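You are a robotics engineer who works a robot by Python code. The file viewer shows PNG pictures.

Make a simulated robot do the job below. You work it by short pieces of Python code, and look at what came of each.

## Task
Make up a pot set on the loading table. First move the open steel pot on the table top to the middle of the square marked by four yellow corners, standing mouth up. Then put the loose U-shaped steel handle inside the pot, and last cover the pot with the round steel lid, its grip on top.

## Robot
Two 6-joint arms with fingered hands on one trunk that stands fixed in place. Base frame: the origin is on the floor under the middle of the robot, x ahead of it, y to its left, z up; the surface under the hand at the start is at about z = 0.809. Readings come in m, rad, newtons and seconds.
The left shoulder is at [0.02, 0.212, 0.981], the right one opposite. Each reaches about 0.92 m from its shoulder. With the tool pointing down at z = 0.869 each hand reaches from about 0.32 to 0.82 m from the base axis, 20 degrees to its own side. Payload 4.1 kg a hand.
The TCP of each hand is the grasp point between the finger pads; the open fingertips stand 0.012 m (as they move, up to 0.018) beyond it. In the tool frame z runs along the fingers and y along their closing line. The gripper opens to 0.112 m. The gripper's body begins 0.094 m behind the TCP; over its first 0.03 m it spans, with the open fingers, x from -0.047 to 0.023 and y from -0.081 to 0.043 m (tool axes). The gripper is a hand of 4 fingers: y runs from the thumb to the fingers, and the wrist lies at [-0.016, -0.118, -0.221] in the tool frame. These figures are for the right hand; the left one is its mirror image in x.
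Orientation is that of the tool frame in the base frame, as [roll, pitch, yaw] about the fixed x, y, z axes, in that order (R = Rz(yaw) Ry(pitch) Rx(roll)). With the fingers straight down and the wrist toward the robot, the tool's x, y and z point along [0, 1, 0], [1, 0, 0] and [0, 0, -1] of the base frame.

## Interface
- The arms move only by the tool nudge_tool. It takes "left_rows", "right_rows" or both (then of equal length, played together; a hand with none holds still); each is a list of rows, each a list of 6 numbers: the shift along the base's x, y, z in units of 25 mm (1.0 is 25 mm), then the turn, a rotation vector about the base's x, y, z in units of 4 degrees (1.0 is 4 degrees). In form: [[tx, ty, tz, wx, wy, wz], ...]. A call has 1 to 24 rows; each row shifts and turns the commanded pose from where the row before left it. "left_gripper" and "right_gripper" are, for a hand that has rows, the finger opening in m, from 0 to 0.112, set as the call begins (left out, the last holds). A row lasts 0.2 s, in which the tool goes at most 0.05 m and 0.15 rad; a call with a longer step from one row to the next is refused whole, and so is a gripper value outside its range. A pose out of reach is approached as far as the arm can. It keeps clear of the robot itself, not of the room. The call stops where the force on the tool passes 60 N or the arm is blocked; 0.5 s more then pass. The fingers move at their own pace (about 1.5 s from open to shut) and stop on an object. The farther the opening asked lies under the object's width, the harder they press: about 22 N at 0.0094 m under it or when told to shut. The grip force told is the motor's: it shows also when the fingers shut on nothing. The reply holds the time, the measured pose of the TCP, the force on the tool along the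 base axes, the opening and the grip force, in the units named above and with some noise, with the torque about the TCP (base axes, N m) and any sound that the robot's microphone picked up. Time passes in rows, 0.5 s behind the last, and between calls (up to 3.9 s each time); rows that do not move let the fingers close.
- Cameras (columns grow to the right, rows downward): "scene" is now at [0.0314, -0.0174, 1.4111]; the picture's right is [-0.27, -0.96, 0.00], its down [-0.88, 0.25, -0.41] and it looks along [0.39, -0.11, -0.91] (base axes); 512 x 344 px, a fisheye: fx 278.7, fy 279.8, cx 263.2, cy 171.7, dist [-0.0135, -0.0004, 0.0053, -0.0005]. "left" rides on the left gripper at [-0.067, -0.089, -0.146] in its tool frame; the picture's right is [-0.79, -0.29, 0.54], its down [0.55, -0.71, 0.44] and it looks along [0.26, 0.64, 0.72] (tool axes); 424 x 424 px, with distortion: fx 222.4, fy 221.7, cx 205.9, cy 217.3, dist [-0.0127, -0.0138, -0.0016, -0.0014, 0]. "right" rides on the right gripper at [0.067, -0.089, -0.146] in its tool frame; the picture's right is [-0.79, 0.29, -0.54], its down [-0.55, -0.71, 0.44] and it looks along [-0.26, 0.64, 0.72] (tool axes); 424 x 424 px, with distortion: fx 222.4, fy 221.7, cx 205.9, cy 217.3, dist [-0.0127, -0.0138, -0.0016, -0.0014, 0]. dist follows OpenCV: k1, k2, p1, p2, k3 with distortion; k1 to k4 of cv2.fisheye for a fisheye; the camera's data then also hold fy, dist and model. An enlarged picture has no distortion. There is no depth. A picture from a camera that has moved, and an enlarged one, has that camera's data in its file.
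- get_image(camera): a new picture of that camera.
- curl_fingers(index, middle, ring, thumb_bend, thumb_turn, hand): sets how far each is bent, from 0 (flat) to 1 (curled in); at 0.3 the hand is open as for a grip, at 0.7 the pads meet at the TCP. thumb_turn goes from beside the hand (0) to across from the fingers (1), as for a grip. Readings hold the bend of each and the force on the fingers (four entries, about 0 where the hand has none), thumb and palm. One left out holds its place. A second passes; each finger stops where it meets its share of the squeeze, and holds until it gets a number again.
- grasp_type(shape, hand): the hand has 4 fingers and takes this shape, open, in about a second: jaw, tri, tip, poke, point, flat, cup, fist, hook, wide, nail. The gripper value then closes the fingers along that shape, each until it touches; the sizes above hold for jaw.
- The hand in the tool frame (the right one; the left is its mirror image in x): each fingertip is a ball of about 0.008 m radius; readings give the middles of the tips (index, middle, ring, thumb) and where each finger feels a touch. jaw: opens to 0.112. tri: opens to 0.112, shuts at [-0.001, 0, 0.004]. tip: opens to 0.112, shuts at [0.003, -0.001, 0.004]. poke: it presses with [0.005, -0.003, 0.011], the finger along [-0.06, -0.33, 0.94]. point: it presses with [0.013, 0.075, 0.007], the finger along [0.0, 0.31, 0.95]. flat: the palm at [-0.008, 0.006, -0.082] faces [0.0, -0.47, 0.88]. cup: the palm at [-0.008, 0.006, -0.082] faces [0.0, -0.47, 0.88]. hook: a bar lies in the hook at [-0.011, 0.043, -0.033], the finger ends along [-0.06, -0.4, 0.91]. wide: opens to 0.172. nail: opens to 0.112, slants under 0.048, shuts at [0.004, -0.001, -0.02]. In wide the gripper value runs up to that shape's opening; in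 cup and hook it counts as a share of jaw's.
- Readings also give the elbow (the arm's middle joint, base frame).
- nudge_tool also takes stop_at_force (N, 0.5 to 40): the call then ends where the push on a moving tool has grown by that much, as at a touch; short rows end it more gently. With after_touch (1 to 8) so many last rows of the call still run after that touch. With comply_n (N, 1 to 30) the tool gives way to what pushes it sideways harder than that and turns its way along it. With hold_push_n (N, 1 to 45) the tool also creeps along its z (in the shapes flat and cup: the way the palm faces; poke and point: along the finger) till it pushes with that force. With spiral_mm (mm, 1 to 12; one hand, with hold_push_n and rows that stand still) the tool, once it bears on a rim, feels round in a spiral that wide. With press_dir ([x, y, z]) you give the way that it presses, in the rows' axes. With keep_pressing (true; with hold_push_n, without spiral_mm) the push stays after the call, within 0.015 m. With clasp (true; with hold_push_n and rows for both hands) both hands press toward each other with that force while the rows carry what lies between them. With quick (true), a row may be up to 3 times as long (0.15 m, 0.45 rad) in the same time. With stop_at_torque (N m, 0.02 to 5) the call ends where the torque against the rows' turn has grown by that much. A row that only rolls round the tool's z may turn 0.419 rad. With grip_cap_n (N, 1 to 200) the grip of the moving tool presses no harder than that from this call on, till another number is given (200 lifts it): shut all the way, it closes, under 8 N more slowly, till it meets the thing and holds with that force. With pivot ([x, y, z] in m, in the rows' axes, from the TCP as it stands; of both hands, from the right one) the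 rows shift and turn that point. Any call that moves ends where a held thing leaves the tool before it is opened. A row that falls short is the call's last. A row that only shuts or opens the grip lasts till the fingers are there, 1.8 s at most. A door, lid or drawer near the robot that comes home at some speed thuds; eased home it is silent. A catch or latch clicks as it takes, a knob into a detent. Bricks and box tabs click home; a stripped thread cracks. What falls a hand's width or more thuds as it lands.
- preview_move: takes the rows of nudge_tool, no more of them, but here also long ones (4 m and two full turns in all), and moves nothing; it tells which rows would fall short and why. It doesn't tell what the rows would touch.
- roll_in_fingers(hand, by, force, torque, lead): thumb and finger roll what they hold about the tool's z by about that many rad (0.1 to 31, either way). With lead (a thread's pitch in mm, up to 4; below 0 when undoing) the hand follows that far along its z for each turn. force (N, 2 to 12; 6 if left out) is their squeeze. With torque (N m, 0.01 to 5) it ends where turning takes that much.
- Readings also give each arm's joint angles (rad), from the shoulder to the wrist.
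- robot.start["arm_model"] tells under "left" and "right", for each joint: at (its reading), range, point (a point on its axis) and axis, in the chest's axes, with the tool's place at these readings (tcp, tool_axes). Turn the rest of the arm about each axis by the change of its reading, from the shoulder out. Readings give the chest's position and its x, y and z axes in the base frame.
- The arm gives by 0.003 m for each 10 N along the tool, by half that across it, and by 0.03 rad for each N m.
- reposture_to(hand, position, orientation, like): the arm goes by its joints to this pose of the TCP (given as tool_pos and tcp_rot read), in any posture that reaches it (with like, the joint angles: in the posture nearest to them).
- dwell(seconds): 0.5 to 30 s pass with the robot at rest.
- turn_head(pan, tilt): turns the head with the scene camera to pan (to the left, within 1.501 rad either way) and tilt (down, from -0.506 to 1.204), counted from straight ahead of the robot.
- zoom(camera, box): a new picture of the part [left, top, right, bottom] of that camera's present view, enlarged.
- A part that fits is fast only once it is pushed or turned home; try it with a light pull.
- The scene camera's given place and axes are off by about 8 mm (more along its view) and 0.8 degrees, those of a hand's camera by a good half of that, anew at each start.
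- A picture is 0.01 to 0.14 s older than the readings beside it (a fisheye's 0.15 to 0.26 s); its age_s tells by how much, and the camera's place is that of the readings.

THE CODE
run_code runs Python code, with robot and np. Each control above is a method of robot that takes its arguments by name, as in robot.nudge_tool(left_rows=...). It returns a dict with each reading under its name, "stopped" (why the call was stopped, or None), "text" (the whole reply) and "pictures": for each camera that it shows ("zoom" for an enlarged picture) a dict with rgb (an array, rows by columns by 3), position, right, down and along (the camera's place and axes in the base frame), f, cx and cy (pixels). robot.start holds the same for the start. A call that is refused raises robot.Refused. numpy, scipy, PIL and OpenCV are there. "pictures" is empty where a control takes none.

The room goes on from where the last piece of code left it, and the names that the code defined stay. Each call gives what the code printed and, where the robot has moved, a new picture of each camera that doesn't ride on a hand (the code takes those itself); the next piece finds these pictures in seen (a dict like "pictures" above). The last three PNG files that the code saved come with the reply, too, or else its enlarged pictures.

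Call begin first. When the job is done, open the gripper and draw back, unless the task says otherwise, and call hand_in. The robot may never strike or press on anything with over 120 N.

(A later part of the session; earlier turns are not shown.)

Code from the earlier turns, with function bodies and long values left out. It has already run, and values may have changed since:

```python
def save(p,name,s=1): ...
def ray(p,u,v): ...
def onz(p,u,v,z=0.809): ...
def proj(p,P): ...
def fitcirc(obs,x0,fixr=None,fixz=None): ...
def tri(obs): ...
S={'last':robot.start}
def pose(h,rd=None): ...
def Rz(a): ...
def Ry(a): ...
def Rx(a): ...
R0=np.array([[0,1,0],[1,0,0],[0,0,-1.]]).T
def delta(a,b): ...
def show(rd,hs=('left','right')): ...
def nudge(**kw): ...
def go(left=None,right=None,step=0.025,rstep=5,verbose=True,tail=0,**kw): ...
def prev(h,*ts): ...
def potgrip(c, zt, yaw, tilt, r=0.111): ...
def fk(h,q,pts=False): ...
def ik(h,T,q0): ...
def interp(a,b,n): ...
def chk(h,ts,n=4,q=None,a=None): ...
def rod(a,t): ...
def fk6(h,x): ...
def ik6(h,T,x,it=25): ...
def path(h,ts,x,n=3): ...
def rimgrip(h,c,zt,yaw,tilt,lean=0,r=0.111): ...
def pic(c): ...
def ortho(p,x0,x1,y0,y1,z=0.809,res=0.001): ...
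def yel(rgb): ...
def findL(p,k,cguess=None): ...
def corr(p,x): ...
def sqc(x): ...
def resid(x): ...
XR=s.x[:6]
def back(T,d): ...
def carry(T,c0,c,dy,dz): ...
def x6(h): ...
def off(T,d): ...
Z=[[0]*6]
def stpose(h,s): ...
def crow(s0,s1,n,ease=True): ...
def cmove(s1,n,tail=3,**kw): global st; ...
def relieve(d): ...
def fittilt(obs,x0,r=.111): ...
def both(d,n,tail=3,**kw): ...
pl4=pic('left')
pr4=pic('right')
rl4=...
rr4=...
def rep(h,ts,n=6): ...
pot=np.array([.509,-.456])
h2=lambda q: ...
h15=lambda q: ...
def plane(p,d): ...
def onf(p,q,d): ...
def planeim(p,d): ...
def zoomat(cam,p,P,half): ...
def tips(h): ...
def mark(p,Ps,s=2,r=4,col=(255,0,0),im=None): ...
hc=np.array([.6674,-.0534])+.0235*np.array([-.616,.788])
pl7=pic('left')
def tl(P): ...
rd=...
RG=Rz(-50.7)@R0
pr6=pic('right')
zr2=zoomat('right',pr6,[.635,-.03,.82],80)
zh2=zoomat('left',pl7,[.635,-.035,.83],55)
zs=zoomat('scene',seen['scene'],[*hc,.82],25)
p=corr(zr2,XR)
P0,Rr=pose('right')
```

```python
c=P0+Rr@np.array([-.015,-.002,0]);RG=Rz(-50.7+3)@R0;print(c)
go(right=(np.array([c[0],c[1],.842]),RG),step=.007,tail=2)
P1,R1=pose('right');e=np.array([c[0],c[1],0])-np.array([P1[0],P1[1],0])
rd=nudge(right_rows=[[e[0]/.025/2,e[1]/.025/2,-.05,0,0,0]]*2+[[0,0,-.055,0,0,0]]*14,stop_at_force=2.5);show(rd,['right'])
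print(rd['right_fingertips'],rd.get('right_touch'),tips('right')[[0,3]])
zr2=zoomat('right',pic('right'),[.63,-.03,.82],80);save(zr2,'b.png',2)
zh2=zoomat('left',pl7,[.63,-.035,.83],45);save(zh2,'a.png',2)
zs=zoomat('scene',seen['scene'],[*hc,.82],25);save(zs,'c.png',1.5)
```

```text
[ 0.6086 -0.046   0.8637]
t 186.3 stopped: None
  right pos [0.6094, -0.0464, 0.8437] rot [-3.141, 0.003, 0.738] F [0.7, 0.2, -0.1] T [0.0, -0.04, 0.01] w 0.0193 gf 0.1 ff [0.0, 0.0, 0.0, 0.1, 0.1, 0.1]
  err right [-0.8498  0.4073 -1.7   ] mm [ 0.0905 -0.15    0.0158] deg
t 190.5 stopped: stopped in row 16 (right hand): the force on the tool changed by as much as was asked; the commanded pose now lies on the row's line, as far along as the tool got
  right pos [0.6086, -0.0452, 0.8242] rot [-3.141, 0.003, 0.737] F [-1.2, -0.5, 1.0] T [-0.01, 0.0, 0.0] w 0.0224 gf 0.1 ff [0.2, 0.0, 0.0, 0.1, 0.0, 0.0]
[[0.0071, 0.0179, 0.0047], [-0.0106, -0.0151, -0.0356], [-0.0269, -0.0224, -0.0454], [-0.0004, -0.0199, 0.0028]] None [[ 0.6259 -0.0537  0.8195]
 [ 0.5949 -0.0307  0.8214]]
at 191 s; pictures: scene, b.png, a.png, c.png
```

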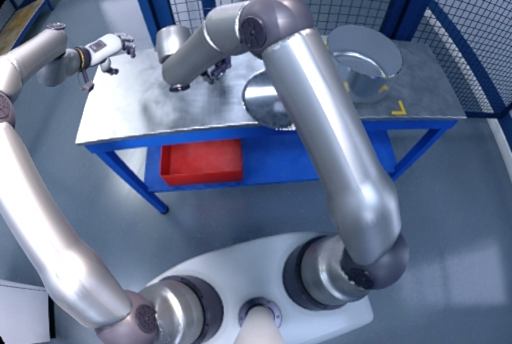

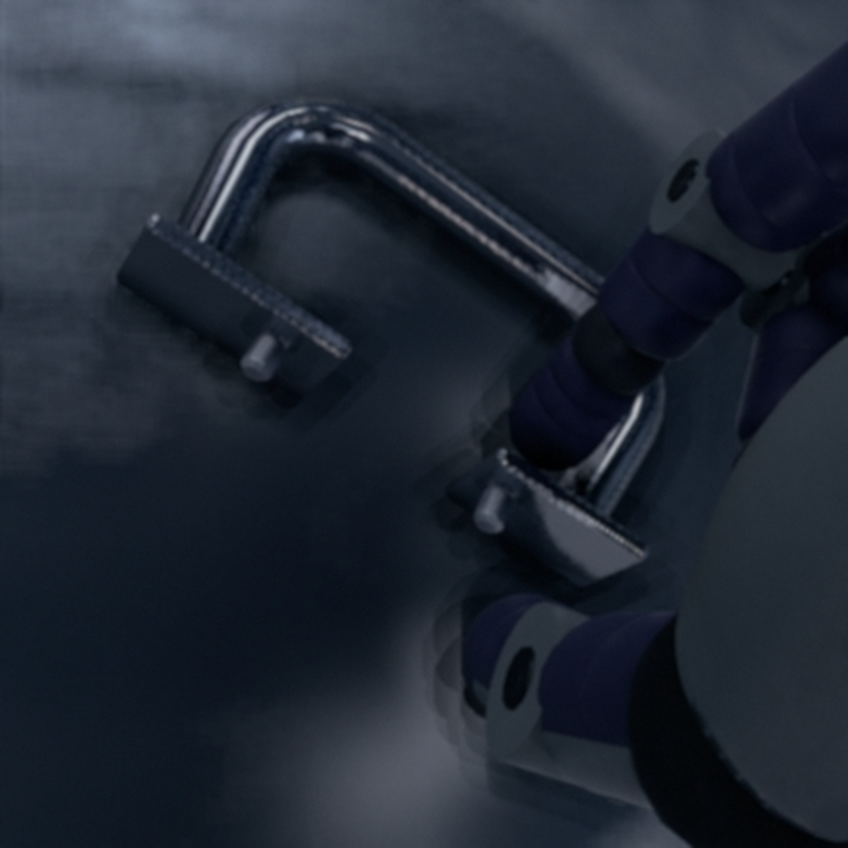

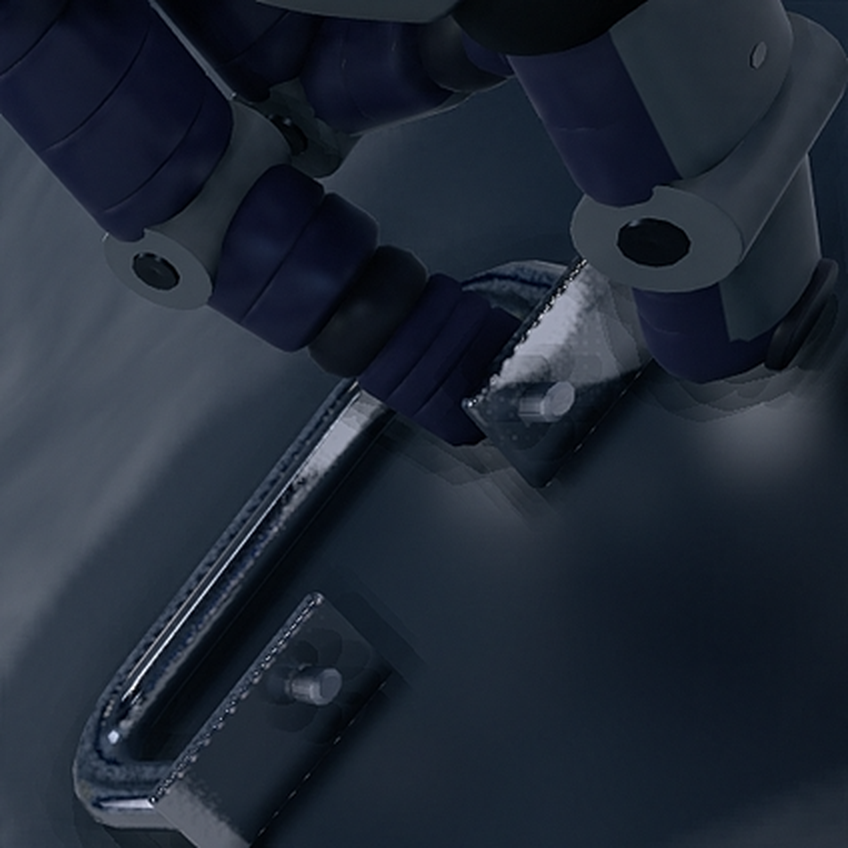

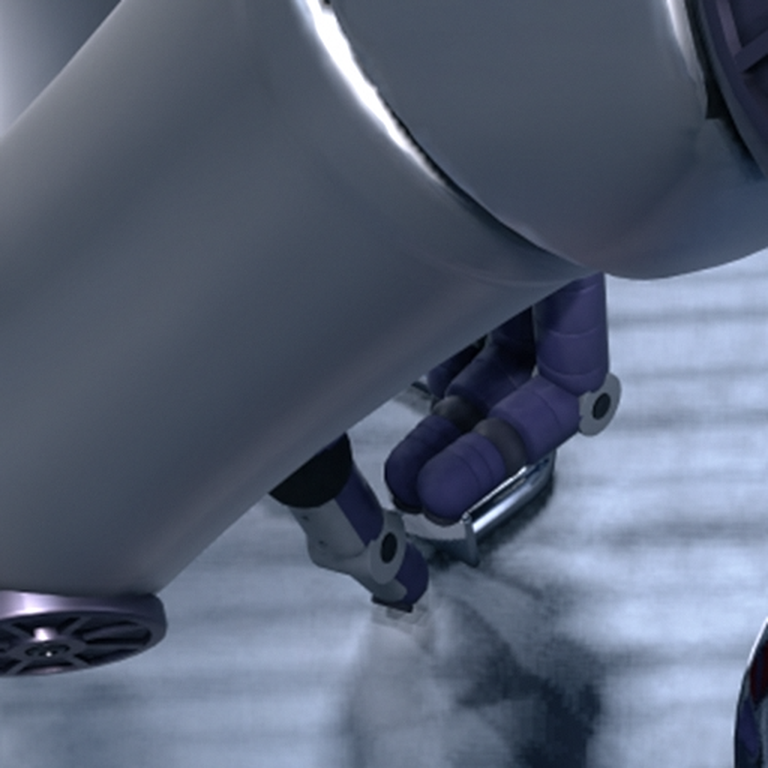

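```python
rd=nudge(right_rows=Z*3,hold_push_n=3);show(rd,['right'])
rd=nudge(right_rows=Z*7,right_gripper=0,grip_cap_n=8,hold_push_n=3);show(rd,['right'])
print(rd['right_fingertips'],rd.get('right_touch'),tips('right')[[0,3]])
rd=nudge(right_rows=Z*5,right_gripper=0,grip_cap_n=16);show(rd,['right'])
print(rd['right_fingertips'],rd.get('right_touch'),tips('right')[[0,3]])
zr2=zoomat('right',pic('right'),[.63,-.03,.82],80);save(zr2,'b.png',2)
zh2=zoomat('left',pl7,[.63,-.035,.83],45);save(zh2,'a.png',2)
```

```text
t 191.6 stopped: None
  right pos [0.6089, -0.0451, 0.8241] rot [3.14, 0.001, 0.737] F [-0.3, 0.2, 5.3] T [0.12, 0.11, 0.04] w 0.0204 gf 0.0 ff [0.0, 0.0, 0.0, 0.0, 5.1, 0.1]
t 194.1 stopped: None
  right pos [0.6077, -0.0446, 0.8225] rot [-3.141, 0.003, 0.737] F [0.0, 0.9, 2.5] T [0.07, -0.01, 0.03] w 0.0001 gf 7.8 ff [8.3, 0.1, 0.0, 0.0, 9.4, 0.1]
[[0.0056, 0.0041, 0.0037], [-0.0109, -0.0173, -0.041], [-0.0279, -0.0237, -0.063], [0.0011, -0.0091, 0.0031]] [[0.0039, 0.0002, 0.0047], None, None, [0.0025, -0.006, 0.0059]] [[ 0.6146 -0.0439  0.8188]
 [ 0.6024 -0.0371  0.8194]]
t 195.3 stopped: None
  right pos [0.6077, -0.0446, 0.8223] rot [-3.141, 0.003, 0.737] F [-0.2, 1.3, 2.7] T [0.06, 0.03, -0.03] w 0.0001 gf 16.2 ff [14.4, 0.1, 0.1, 0.0, 16.3, 0.0]
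[[0.0054, 0.003, 0.0036], [-0.0112, -0.0166, -0.0425], [-0.0279, -0.0237, -0.063], [-0.0009, -0.0093, 0.0034]] [[0.0044, 0.0, 0.0039], None, None, [0.0019, -0.0053, 0.0047]] [[ 0.6137 -0.0432  0.8187]
 [ 0.6008 -0.0383  0.8189]]
at 195 s; pictures: scene, b.png, a.png
```

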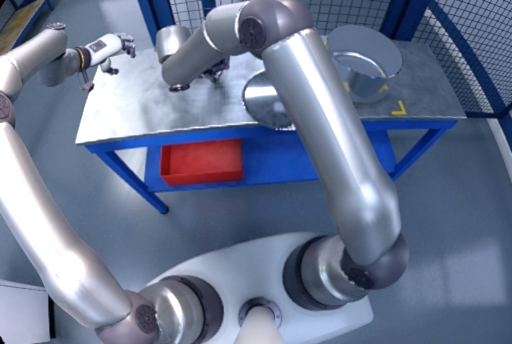

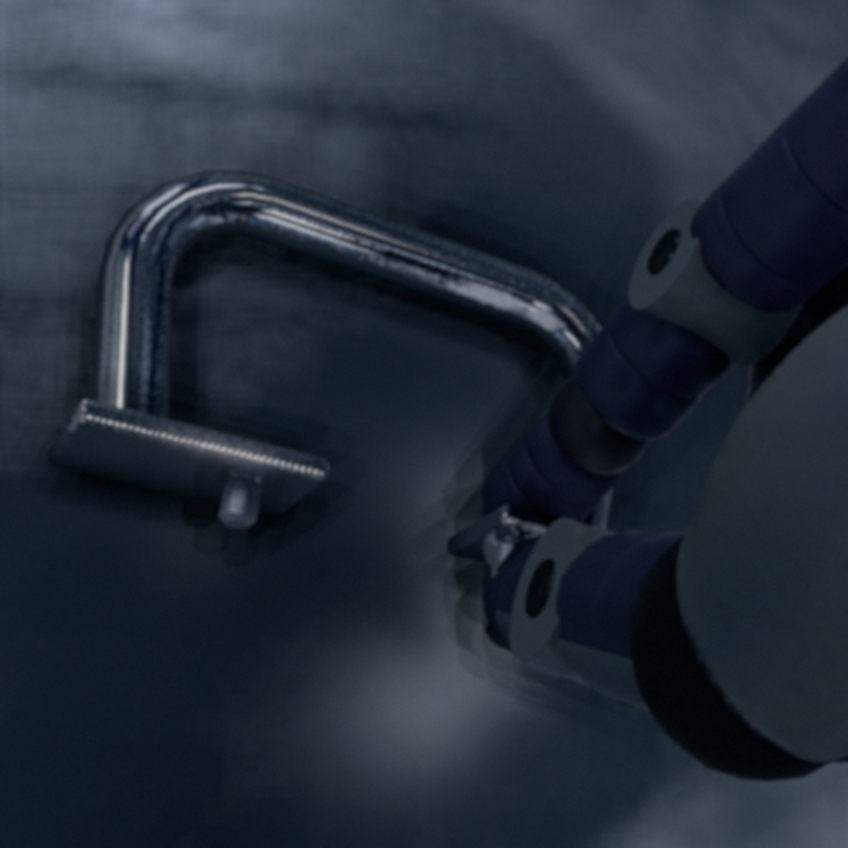

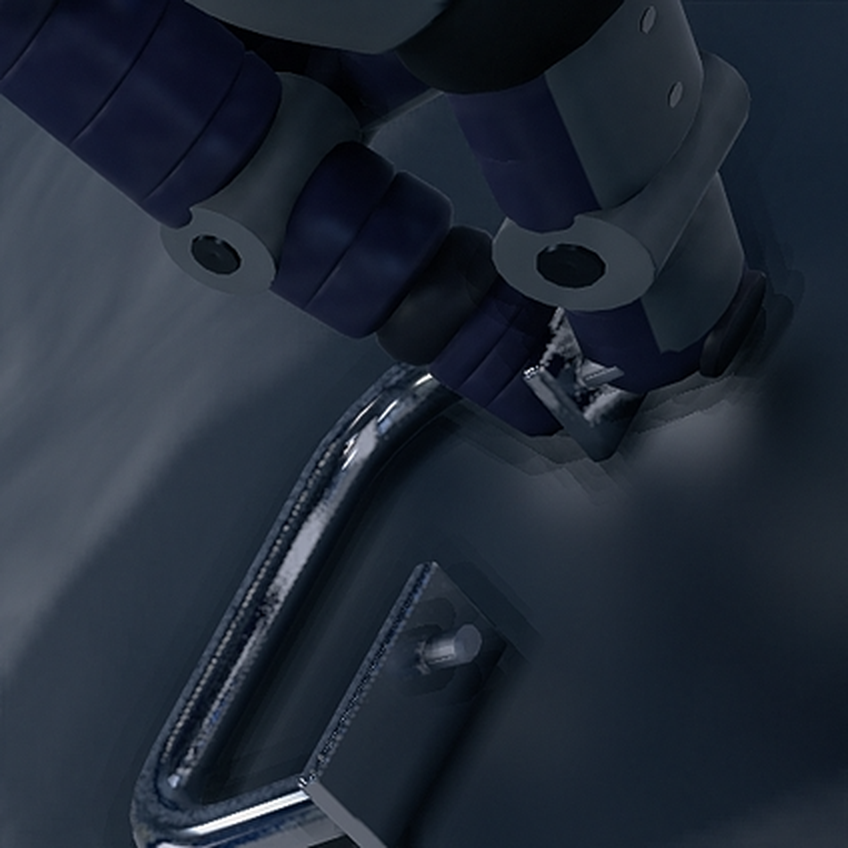

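```python
rd=nudge(right_rows=[[0,0,.1,0,0,0]]*8+Z*4);show(rd,['right']);print(rd.get('right_mean force'))
print(rd['right_fingertips'],rd.get('right_touch'))
zr2=zoomat('right',pic('right'),pose('right')[0]+[.01,.01,-.01],100);save(zr2,'b.png',2)
zh2=zoomat('left',pl7,[.635,-.03,.83],55);save(zh2,'a.png',2)
```

```text
t 197.8 stopped: None
  right pos [0.609, -0.0456, 0.8408] rot [-3.141, 0.004, 0.737] F [0.3, 0.5, -0.7] T [-0.01, 0.03, 0.04] w 0.0001 gf 16.1 ff [15.9, 0.0, 0.1, 0.0, 14.4, 0.0]
[-0.01, 0.06, -0.82]
[[0.0063, 0.0047, 0.0038], [-0.0105, -0.0176, -0.0443], [-0.0279, -0.0237, -0.063], [-0.0008, -0.0082, 0.0025]] [[0.0043, -0.0004, 0.0043], None, None, [0.0022, -0.0031, 0.0041]]
at 198 s; pictures: scene, b.png, a.png
```

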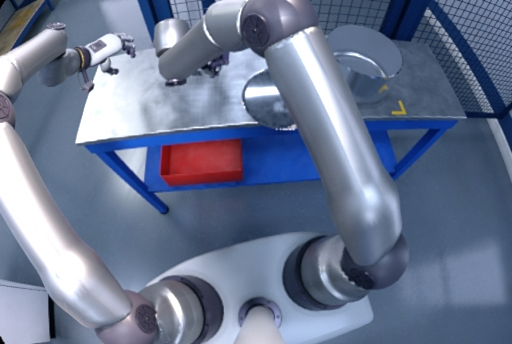

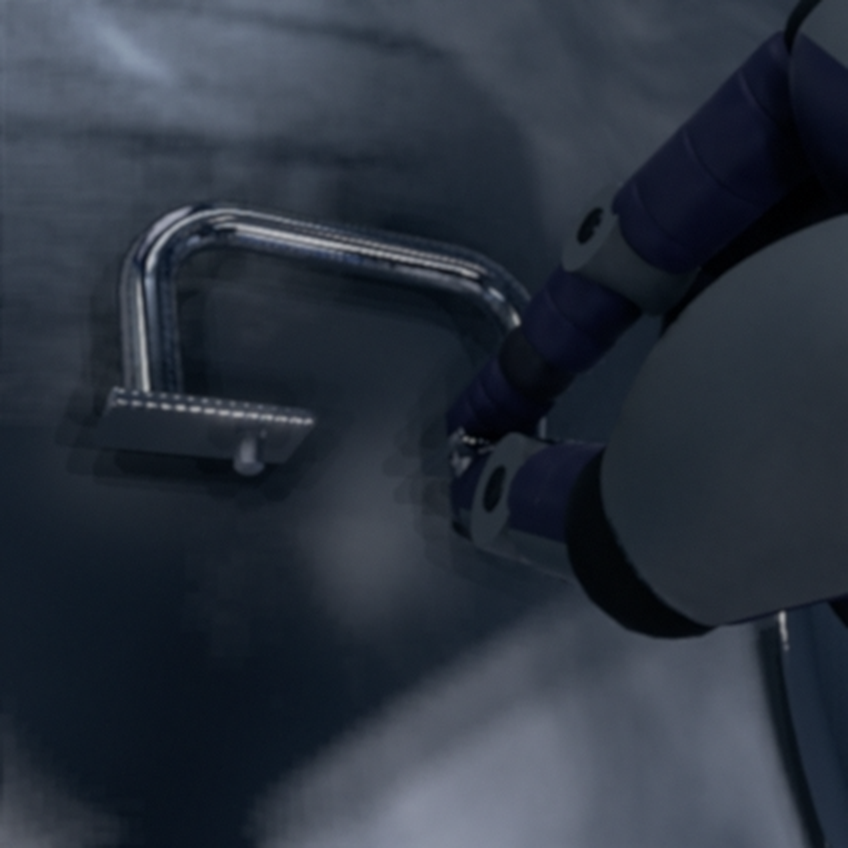

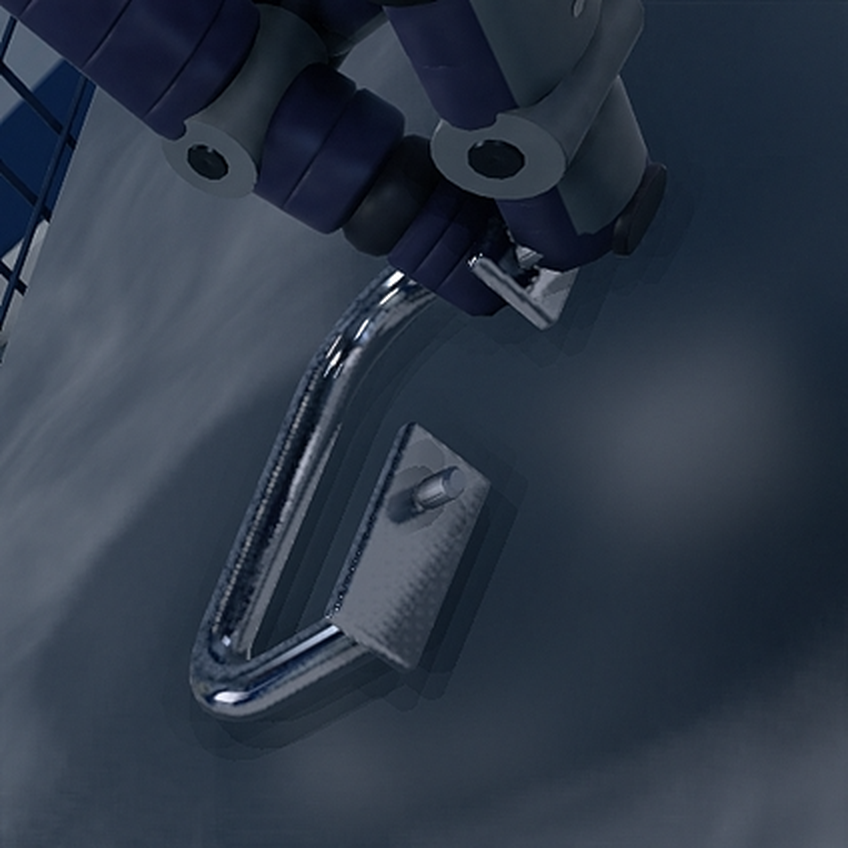

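```python
rd=nudge(right_rows=Z*4,right_gripper=0,grip_cap_n=22);show(rd,['right']);print(rd['right_fingertips'],rd.get('right_touch'))
rd=nudge(right_rows=[[0,0,.1,0,0,0]]*12+Z*6);show(rd,['right']);print(rd.get('right_mean force'))
print(rd['right_fingertips'],rd.get('right_touch'))
zr2=zoomat('right',pic('right'),pose('right')[0]+[.01,.01,-.02],100);save(zr2,'b.png',2)
zh2=zoomat('left',pl7,[.635,-.03,.85],55);save(zh2,'a.png',2)
```

```text
t 198.7 stopped: None
  right pos [0.609, -0.0456, 0.8408] rot [-3.141, 0.004, 0.737] F [0.0, 0.2, -0.9] T [-0.03, 0.05, 0.02] w 0.0001 gf 22.1 ff [22.7, 0.0, 0.1, 0.1, 20.5, 0.0]
[[0.0065, 0.0029, 0.0045], [-0.0103, -0.0173, -0.0446], [-0.0279, -0.0237, -0.063], [-0.0008, -0.0082, 0.0025]] [[0.0038, 0.0, 0.0036], None, None, [-0.0006, -0.003, 0.0034]]
t 202.5 stopped: None
  right pos [0.6074, -0.0452, 0.8692] rot [-3.141, 0.004, 0.737] F [-0.8, 0.6, -0.9] T [-0.01, 0.01, 0.02] w 0.0001 gf 21.9 ff [23.8, 0.0, 0.0, 0.0, 21.3, 0.1]
[0.28, -0.02, -0.58]
[[0.0065, 0.0029, 0.0045], [-0.0111, -0.0175, -0.0505], [-0.0279, -0.0237, -0.063], [-0.0008, -0.0082, 0.0025]] [[0.0039, 0.0013, 0.0043], None, None, [0.0003, -0.0028, 0.0039]]
at 203 s; pictures: scene, b.png, a.png
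```

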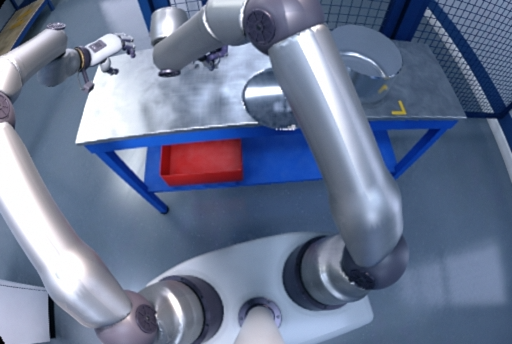

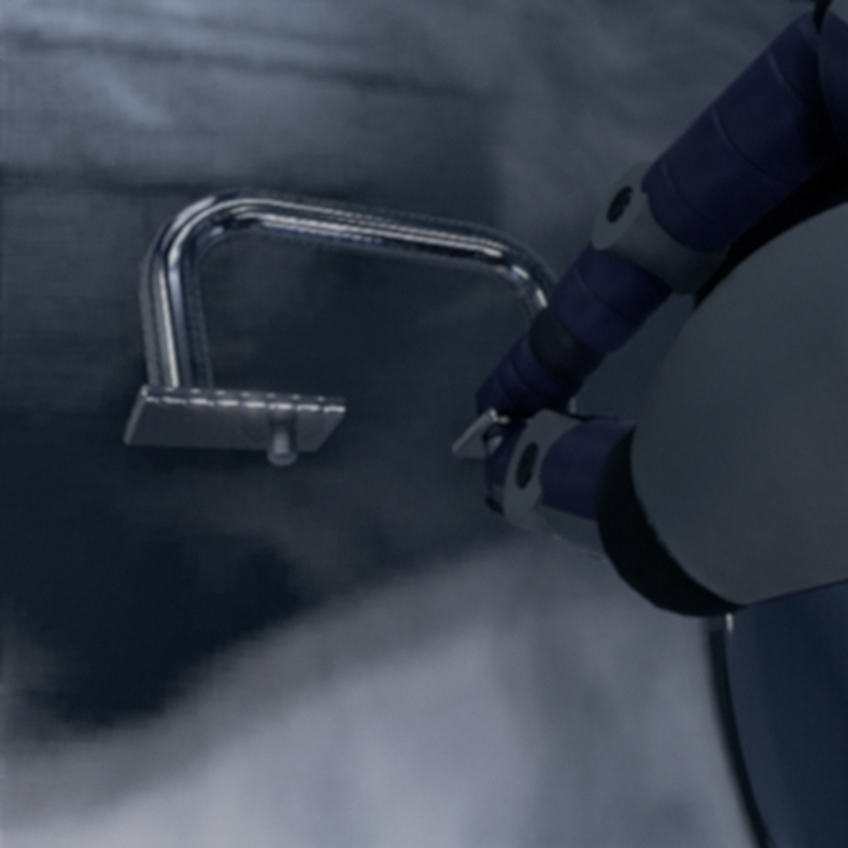

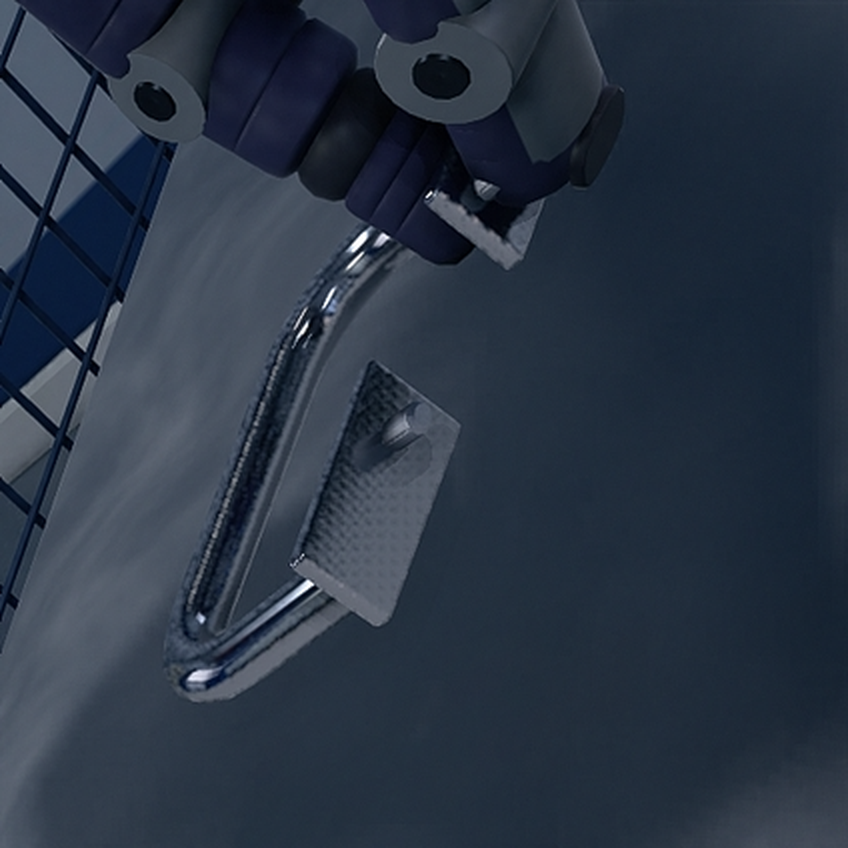

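```python
RP=Rz(-35)@R0
cp=np.array([*pot,0])-RP@np.array([.005,-.012,0]);print(cp)
T1=(np.array([.61,-.08,.99]),Rz(-45)@R0);T2=(np.array([cp[0],cp[1],.99]),RP);T3=(np.array([cp[0],cp[1],.825]),RP)
rep('right',[T1,T2,T3]);t=prev('right',T1,T2,T3);print(t)
if t.startswith('every'):
    rd=go(right=T1,step=.01)
    if not rd['stopped']: rd=go(right=T2,step=.012,tail=2)
    print(rd['right_fingertips'],rd.get('right_touch'))
pr7=pic('right');save(pr7,'a.png',2)
zs=zoomat('scene',seen['scene'],[*pot,.92],60);save(zs,'c.png',1.5)
```

```text
[ 0.516 -0.467  0.   ]
right e 0.0002 q5min 0.38 q3min 1.45 marg 0.58
[[-0.54  0.94  1.57 -1.15  1.08  2.11]
 [-0.56  0.77  1.45 -1.03  1.2   1.79]
 [ 0.21  0.22  1.91 -1.15  0.56  1.18]
 [ 0.5   0.46  2.1  -2.28  0.39  2.2 ]]
every row is in reach
right fingertips at the last pose, as now bent (base frame): [[0.522, -0.464, 0.823], [0.495, -0.466, 0.878], [0.481, -0.477, 0.89], [0.509, -0.464, 0.824]]
t 205.5 stopped: None
  right pos [0.611, -0.0808, 0.9912] rot [3.136, 0.0, 0.783] F [-0.8, 0.4, -0.3] T [-0.03, 0.0, 0.03] w 0.0001 gf 21.7 ff [25.0, 0.1, 0.1, 0.0, 21.9, 0.0]
  err right [-1.   0.8 -1.2] mm [0.2269 0.2263 0.1374] deg
t 213.1 stopped: None
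  right pos [0.5169, -0.4677, 0.9902] rot [-3.136, 0.0, 0.959] F [0.5, 0.4, -0.7] T [-0.03, 0.04, 0.0] w 0.0001 gf 22.6 ff [26.7, 0.0, 0.0, 0.1, 23.1, 0.0]
  err right [-0.9381  0.7213 -0.2   ] mm [-0.1839 -0.2624  0.0533] deg
[[0.0065, 0.0029, 0.0045], [-0.0111, -0.0198, -0.0512], [-0.0279, -0.0237, -0.063], [0.0004, -0.0073, 0.0039]] [[0.0037, 0.0004, 0.0036], None, None, [0.0012, -0.0032, 0.0044]]
at 213 s; pictures: scene, a.png, c.png
```

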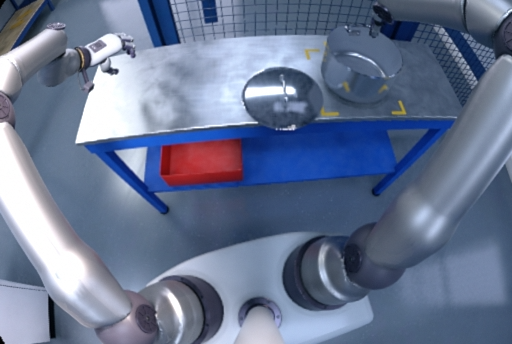

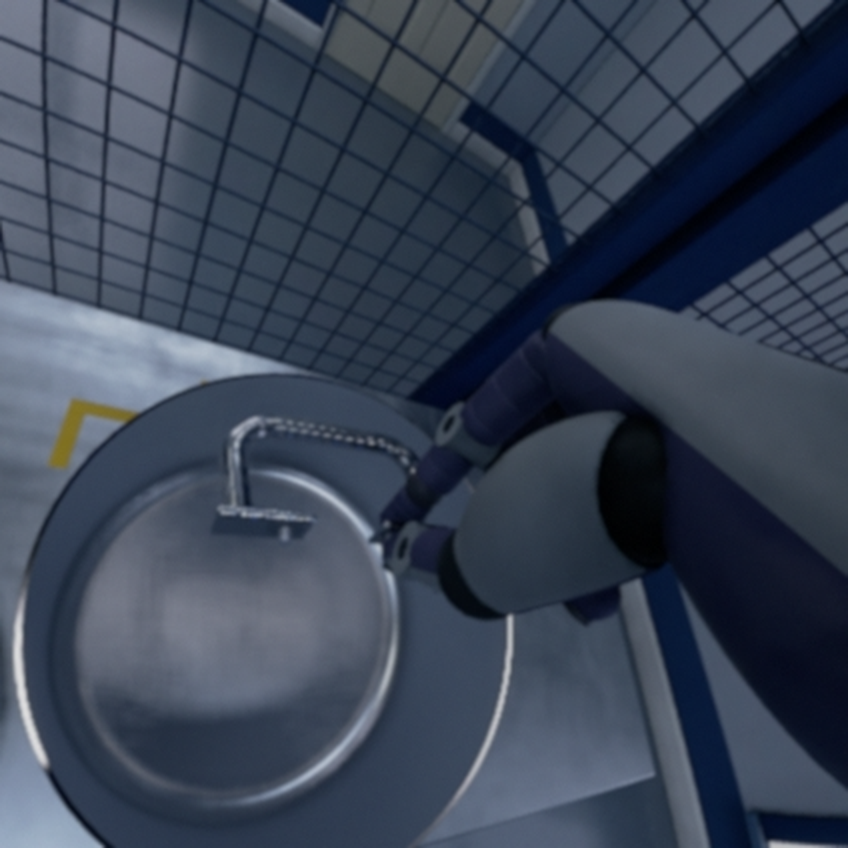

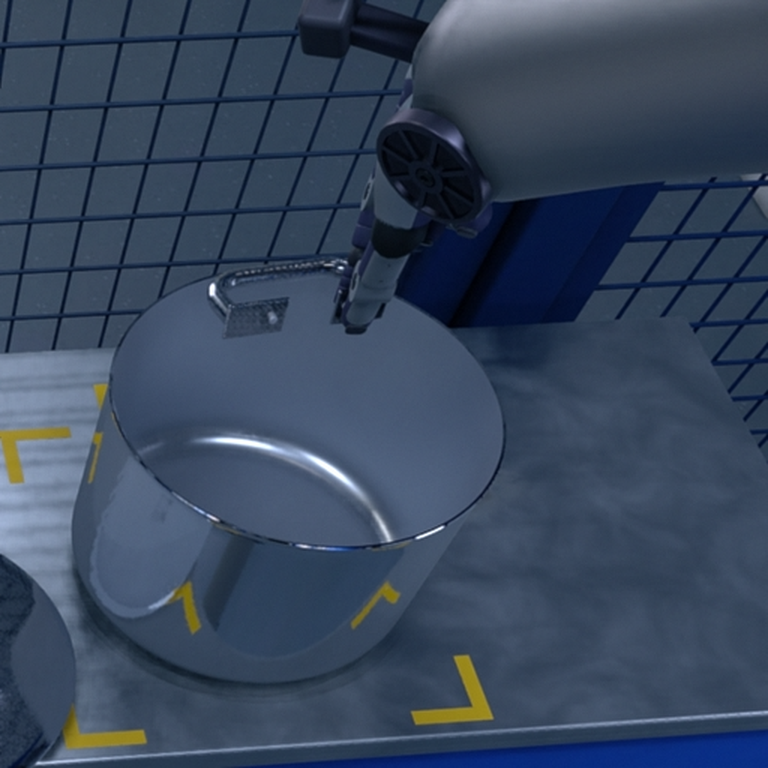

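```python
rd=go(right=(np.array([cp[0],cp[1],.86]),RP),step=.006,stop_at_force=3)
print(rd['right_joint angles'])
pr7=pic('right');save(pr7,'a.png',2)
zs=zoomat('scene',seen['scene'],[*pot,.92],60);save(zs,'c.png',1.5)
```

```text
t 218.9 stopped: None
  right pos [0.514, -0.469, 0.8628] rot [-3.134, 0.001, 0.966] F [0.4, 0.6, -0.2] T [0.0, 0.02, -0.02] w 0.0001 gf 21.8 ff [27.1, 0.1, 0.1, 0.1, 23.6, 0.1]
  err right [ 1.9619  2.0213 -2.8   ] mm [-0.2014 -0.3898 -0.3475] deg
[0.445, 0.384, 0.0, 2.096, -2.023, 0.372, 1.965]
at 219 s; pictures: scene, a.png, c.png
```

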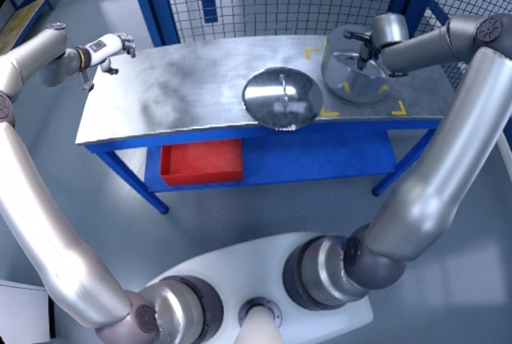

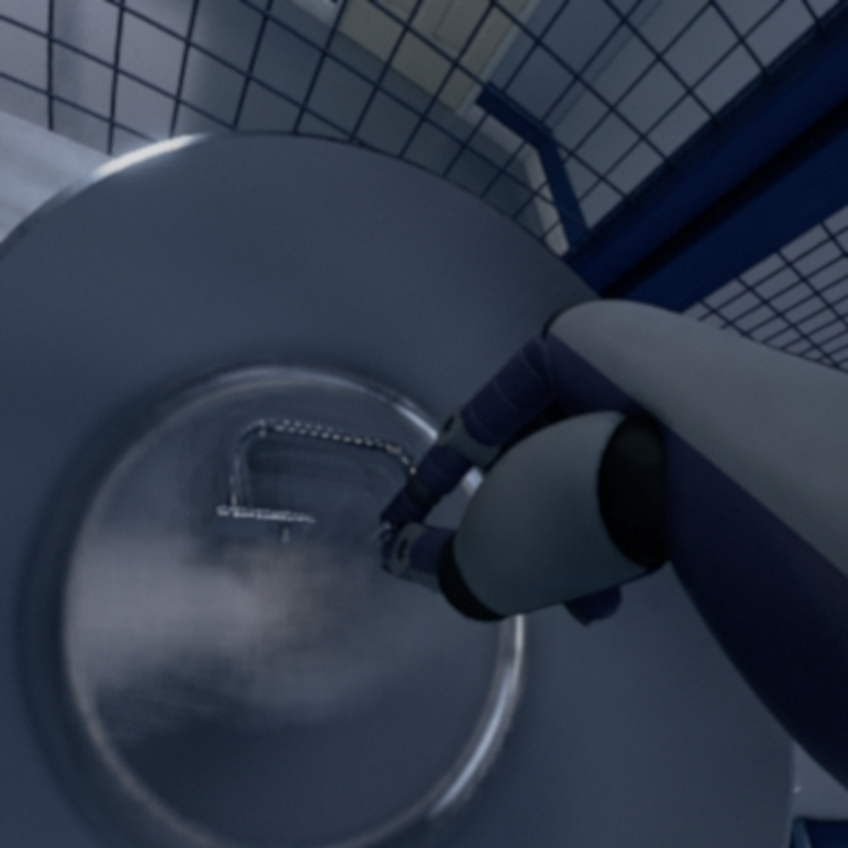

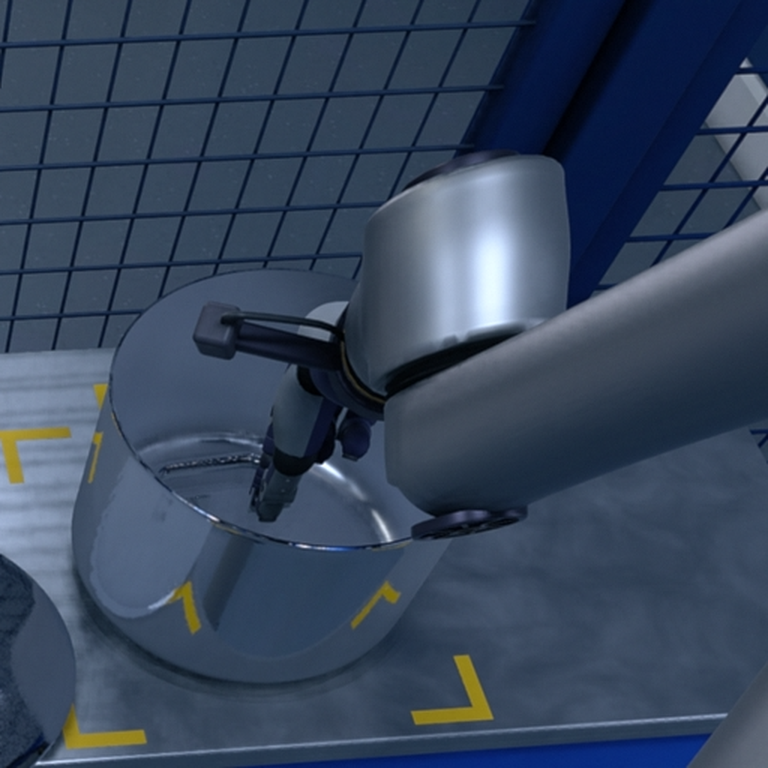

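```python
rd=nudge(right_rows=[[0,0,-.075,0,0,0]]*22,stop_at_force=3);show(rd,['right'])
print(rd['right_fingertips'],rd.get('right_touch'))
zr2=zoomat('right',pic('right'),pose('right')[0]+[.01,.02,-.01],110);save(zr2,'b.png',2)
zs=zoomat('scene',seen['scene'],[*pot,.92],60);save(zs,'c.png',1.5)
```

```text
t 223.5 stopped: stopped in row 20 (right hand): the force on the tool changed by as much as was asked; the commanded pose now lies on the row's line, as far along as the tool got
  right pos [0.5151, -0.469, 0.8285] rot [-3.133, -0.001, 0.967] F [-0.7, -0.7, 0.9] T [0.03, -0.03, 0.04] w 0.0001 gf 21.7 ff [28.1, 0.0, 0.0, 0.1, 24.2, 0.0]
[[0.0061, 0.0023, 0.0036], [-0.0109, -0.0198, -0.053], [-0.0279, -0.0237, -0.063], [0.0002, -0.0093, 0.0034]] [[0.0049, -0.0009, 0.0044], None, None, [0.0021, -0.0045, 0.0036]]
at 223 s; pictures: scene, b.png, c.png
```

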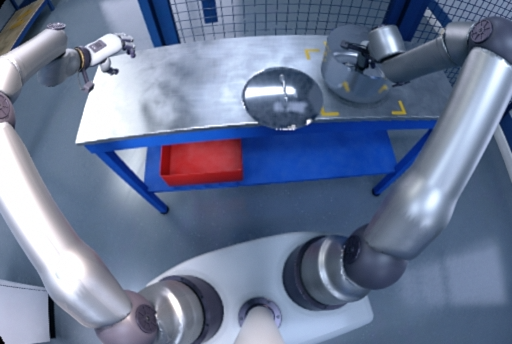

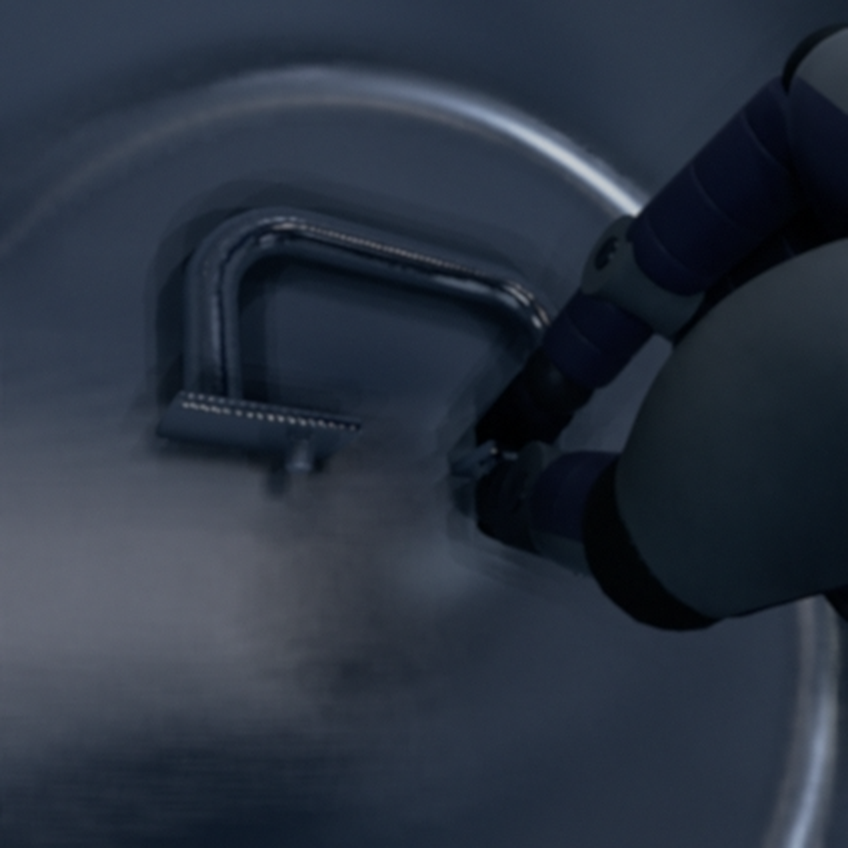

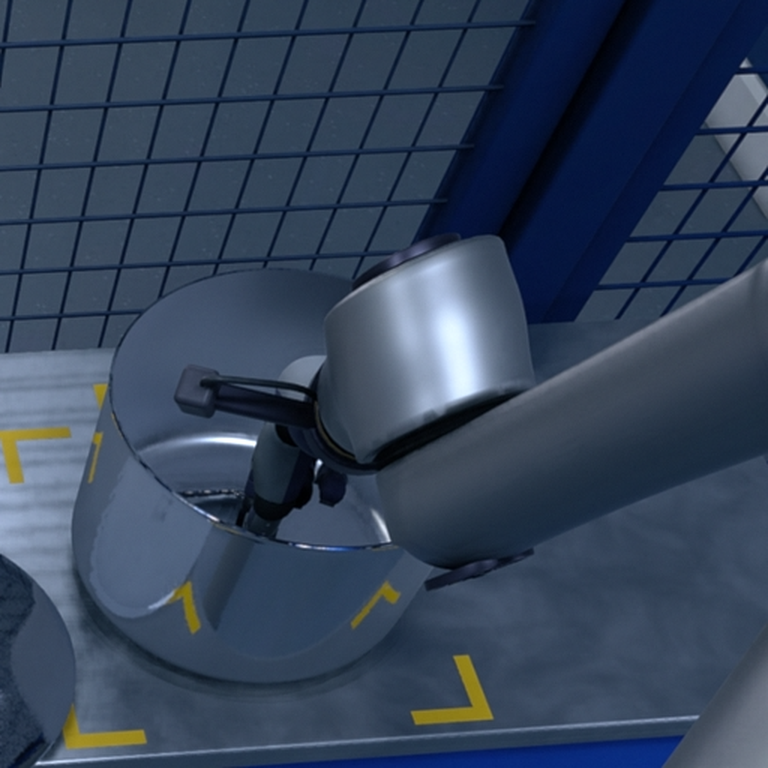

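```python
rd=nudge(right_rows=Z*6,right_gripper=.018);show(rd,['right']);print(rd.get('right_touch'))
rd=go(right=(np.array([cp[0],cp[1],.87]),RP),step=.005,stop_at_force=3)
zr2=zoomat('right',pic('right'),[*pot,.82],130);save(zr2,'b.png',2)
if not rd['stopped']: rd=go(right=(np.array([cp[0],cp[1],1.03]),RP),step=.015)
pr8=pic('right');save(pr8,'a.png',2)
```

```text
t 226.0 stopped: None
  right pos [0.5151, -0.4689, 0.8285] rot [-3.133, 0.0, 0.967] F [0.3, 0.6, 1.1] T [0.01, -0.01, 0.01] w 0.0177 gf 0.0 ff [0.9, 0.0, 0.0, 0.0, 0.3, 0.0]
[[0.0076, 0.0179, 0.0104], None, None, None]
t 228.2 stopped: None
  right pos [0.516, -0.4657, 0.8685] rot [3.14, -0.003, 0.956] F [-0.7, 0.0, 0.1] T [0.03, -0.01, -0.03] w 0.0161 gf 0.1 ff [0.0, 0.0, 0.0, 0.0, 0.1, 0.1]
  err right [-0.0381 -1.2787  1.5   ] mm [-0.0881  0.1735  0.2254] deg
t 230.8 stopped: None
  right pos [0.5159, -0.4672, 1.0315] rot [3.136, 0.003, 0.959] F [-0.2, -0.1, -0.4] T [-0.03, 0.0, -0.01] w 0.0161 gf 0.1 ff [0.0, 0.0, 0.0, 0.0, 0.1, 0.1]
  err right [ 0.0619  0.2213 -1.5   ] mm [0.3247 0.1637 0.0529] deg
at 231 s; pictures: scene, b.png, a.png
```

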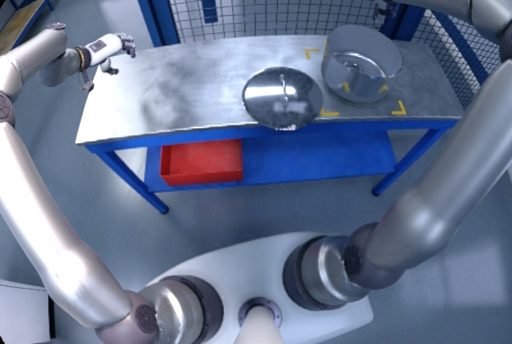

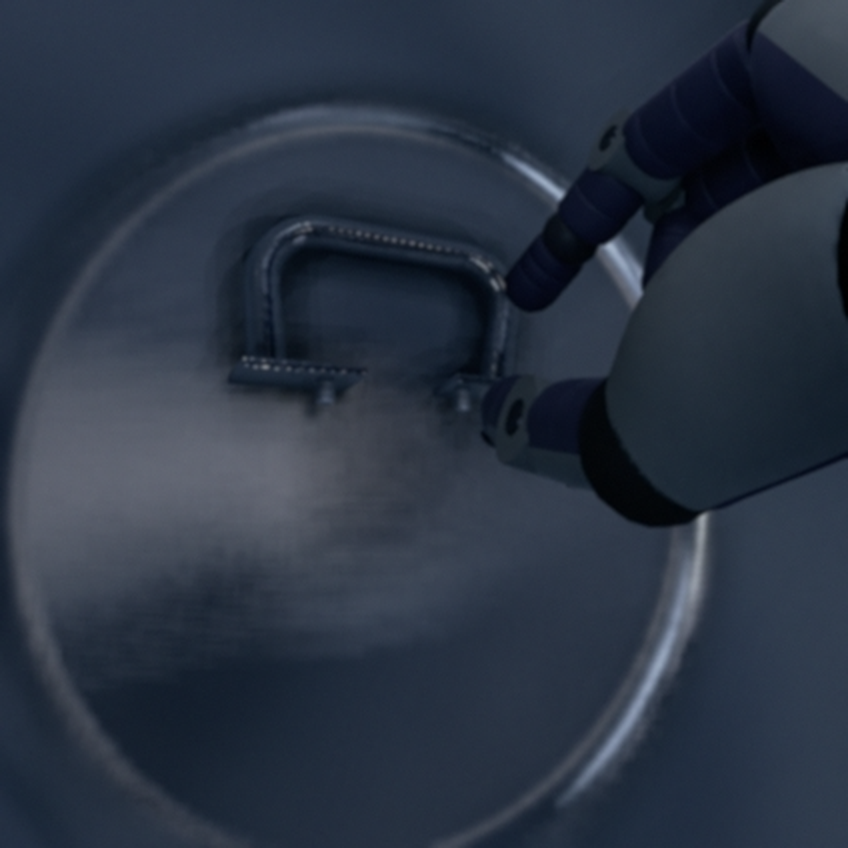

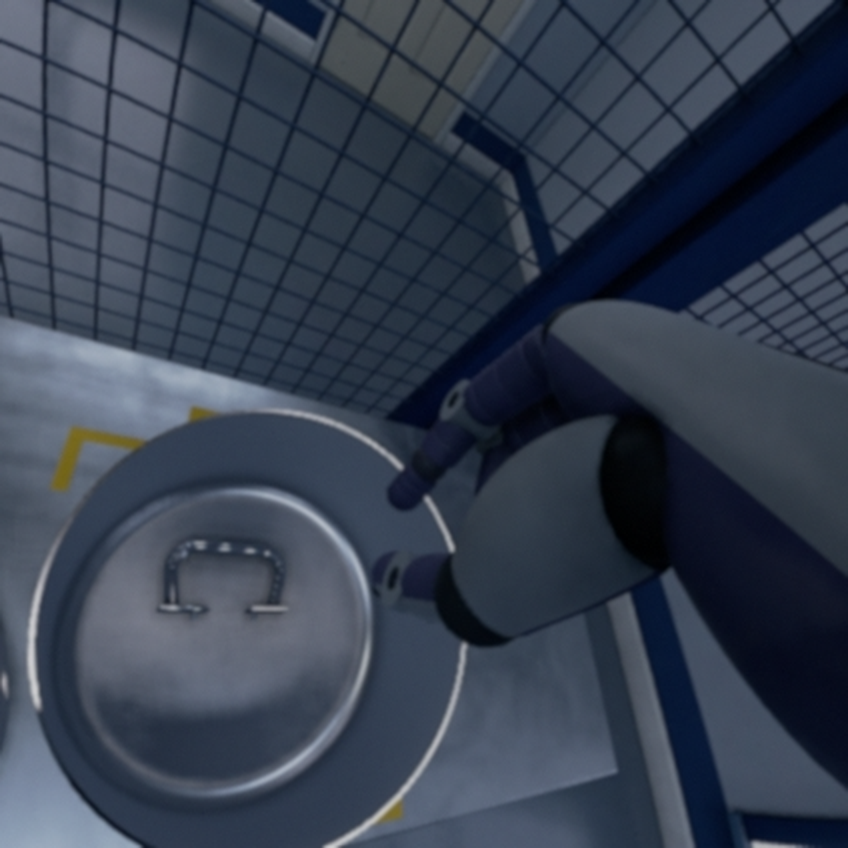

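```python
rr8=[h2(q) for q in [(270,410),(200,420),(130,457),(70,525),(33,640),(42,725),(90,805),(360,832),(420,775),(460,680),(447,535),(385,455),(330,420)]]
print(fitcirc([(corr(pr8,XR),rr8)],[.51,-.456,.94,.11],fixz=.937))
print(fitcirc([(corr(pr8,XR),rr8),(corr(pr4,XR),rr4),(pl4,rl4)],[.51,-.456,.94,.11]))
T=(np.array([.60,-.02,.90]),Rz(-15)@Ry(-15)@Rz(-45)@R0)
rep('left',[T]);t=prev('left',T);print(t)
if t.startswith('every'):
    go(left=T,step=.02)
    pl9=pic('left');save(pl9,'a.png',2)
    zl9=zoomat('left',pl9,[.489,-.2175,.83],70);save(zl9,'b.png',2)
zs9=zoomat('scene',seen['scene'],[.489,-.2175,.83],45);save(zs9,'c.png',1.5)
```

```text
(array([ 0.5059, -0.4563,  0.937 ,  0.1099]), np.float64(0.0007449611180605391))
(array([ 0.5068, -0.4562,  0.9386,  0.1095]), np.float64(0.0015111801768796164))
left e 0.0000 q5min 0.26 q3min 1.27 marg 1.23
[[ 0.04  0.73  1.27  0.71  0.51 -1.77]
 [-0.4   0.75  1.55  0.39  0.26 -1.16]]
every row is in reach
left fingertips at the last pose, as now bent (base frame): [[0.61, -0.053, 0.901], [0.627, -0.043, 0.904], [0.643, -0.033, 0.912], [0.586, 0.009, 0.892]]
t 233.9 stopped: None
  left pos [0.6011, -0.0202, 0.9002] rot [2.954, -0.18, 0.543] F [0.4, 0.0, 0.1] T [0.03, 0.02, -0.03] w 0.0502 gf 0.0 ff [0.1, 0.0, 0.0, 0.0, 0.1, 0.0]
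  err left [-1.1  0.2 -0.2] mm [ 0.1363 -0.1888 -0.1151] deg
at 234 s; pictures: scene, a.png, b.png, c.png
```

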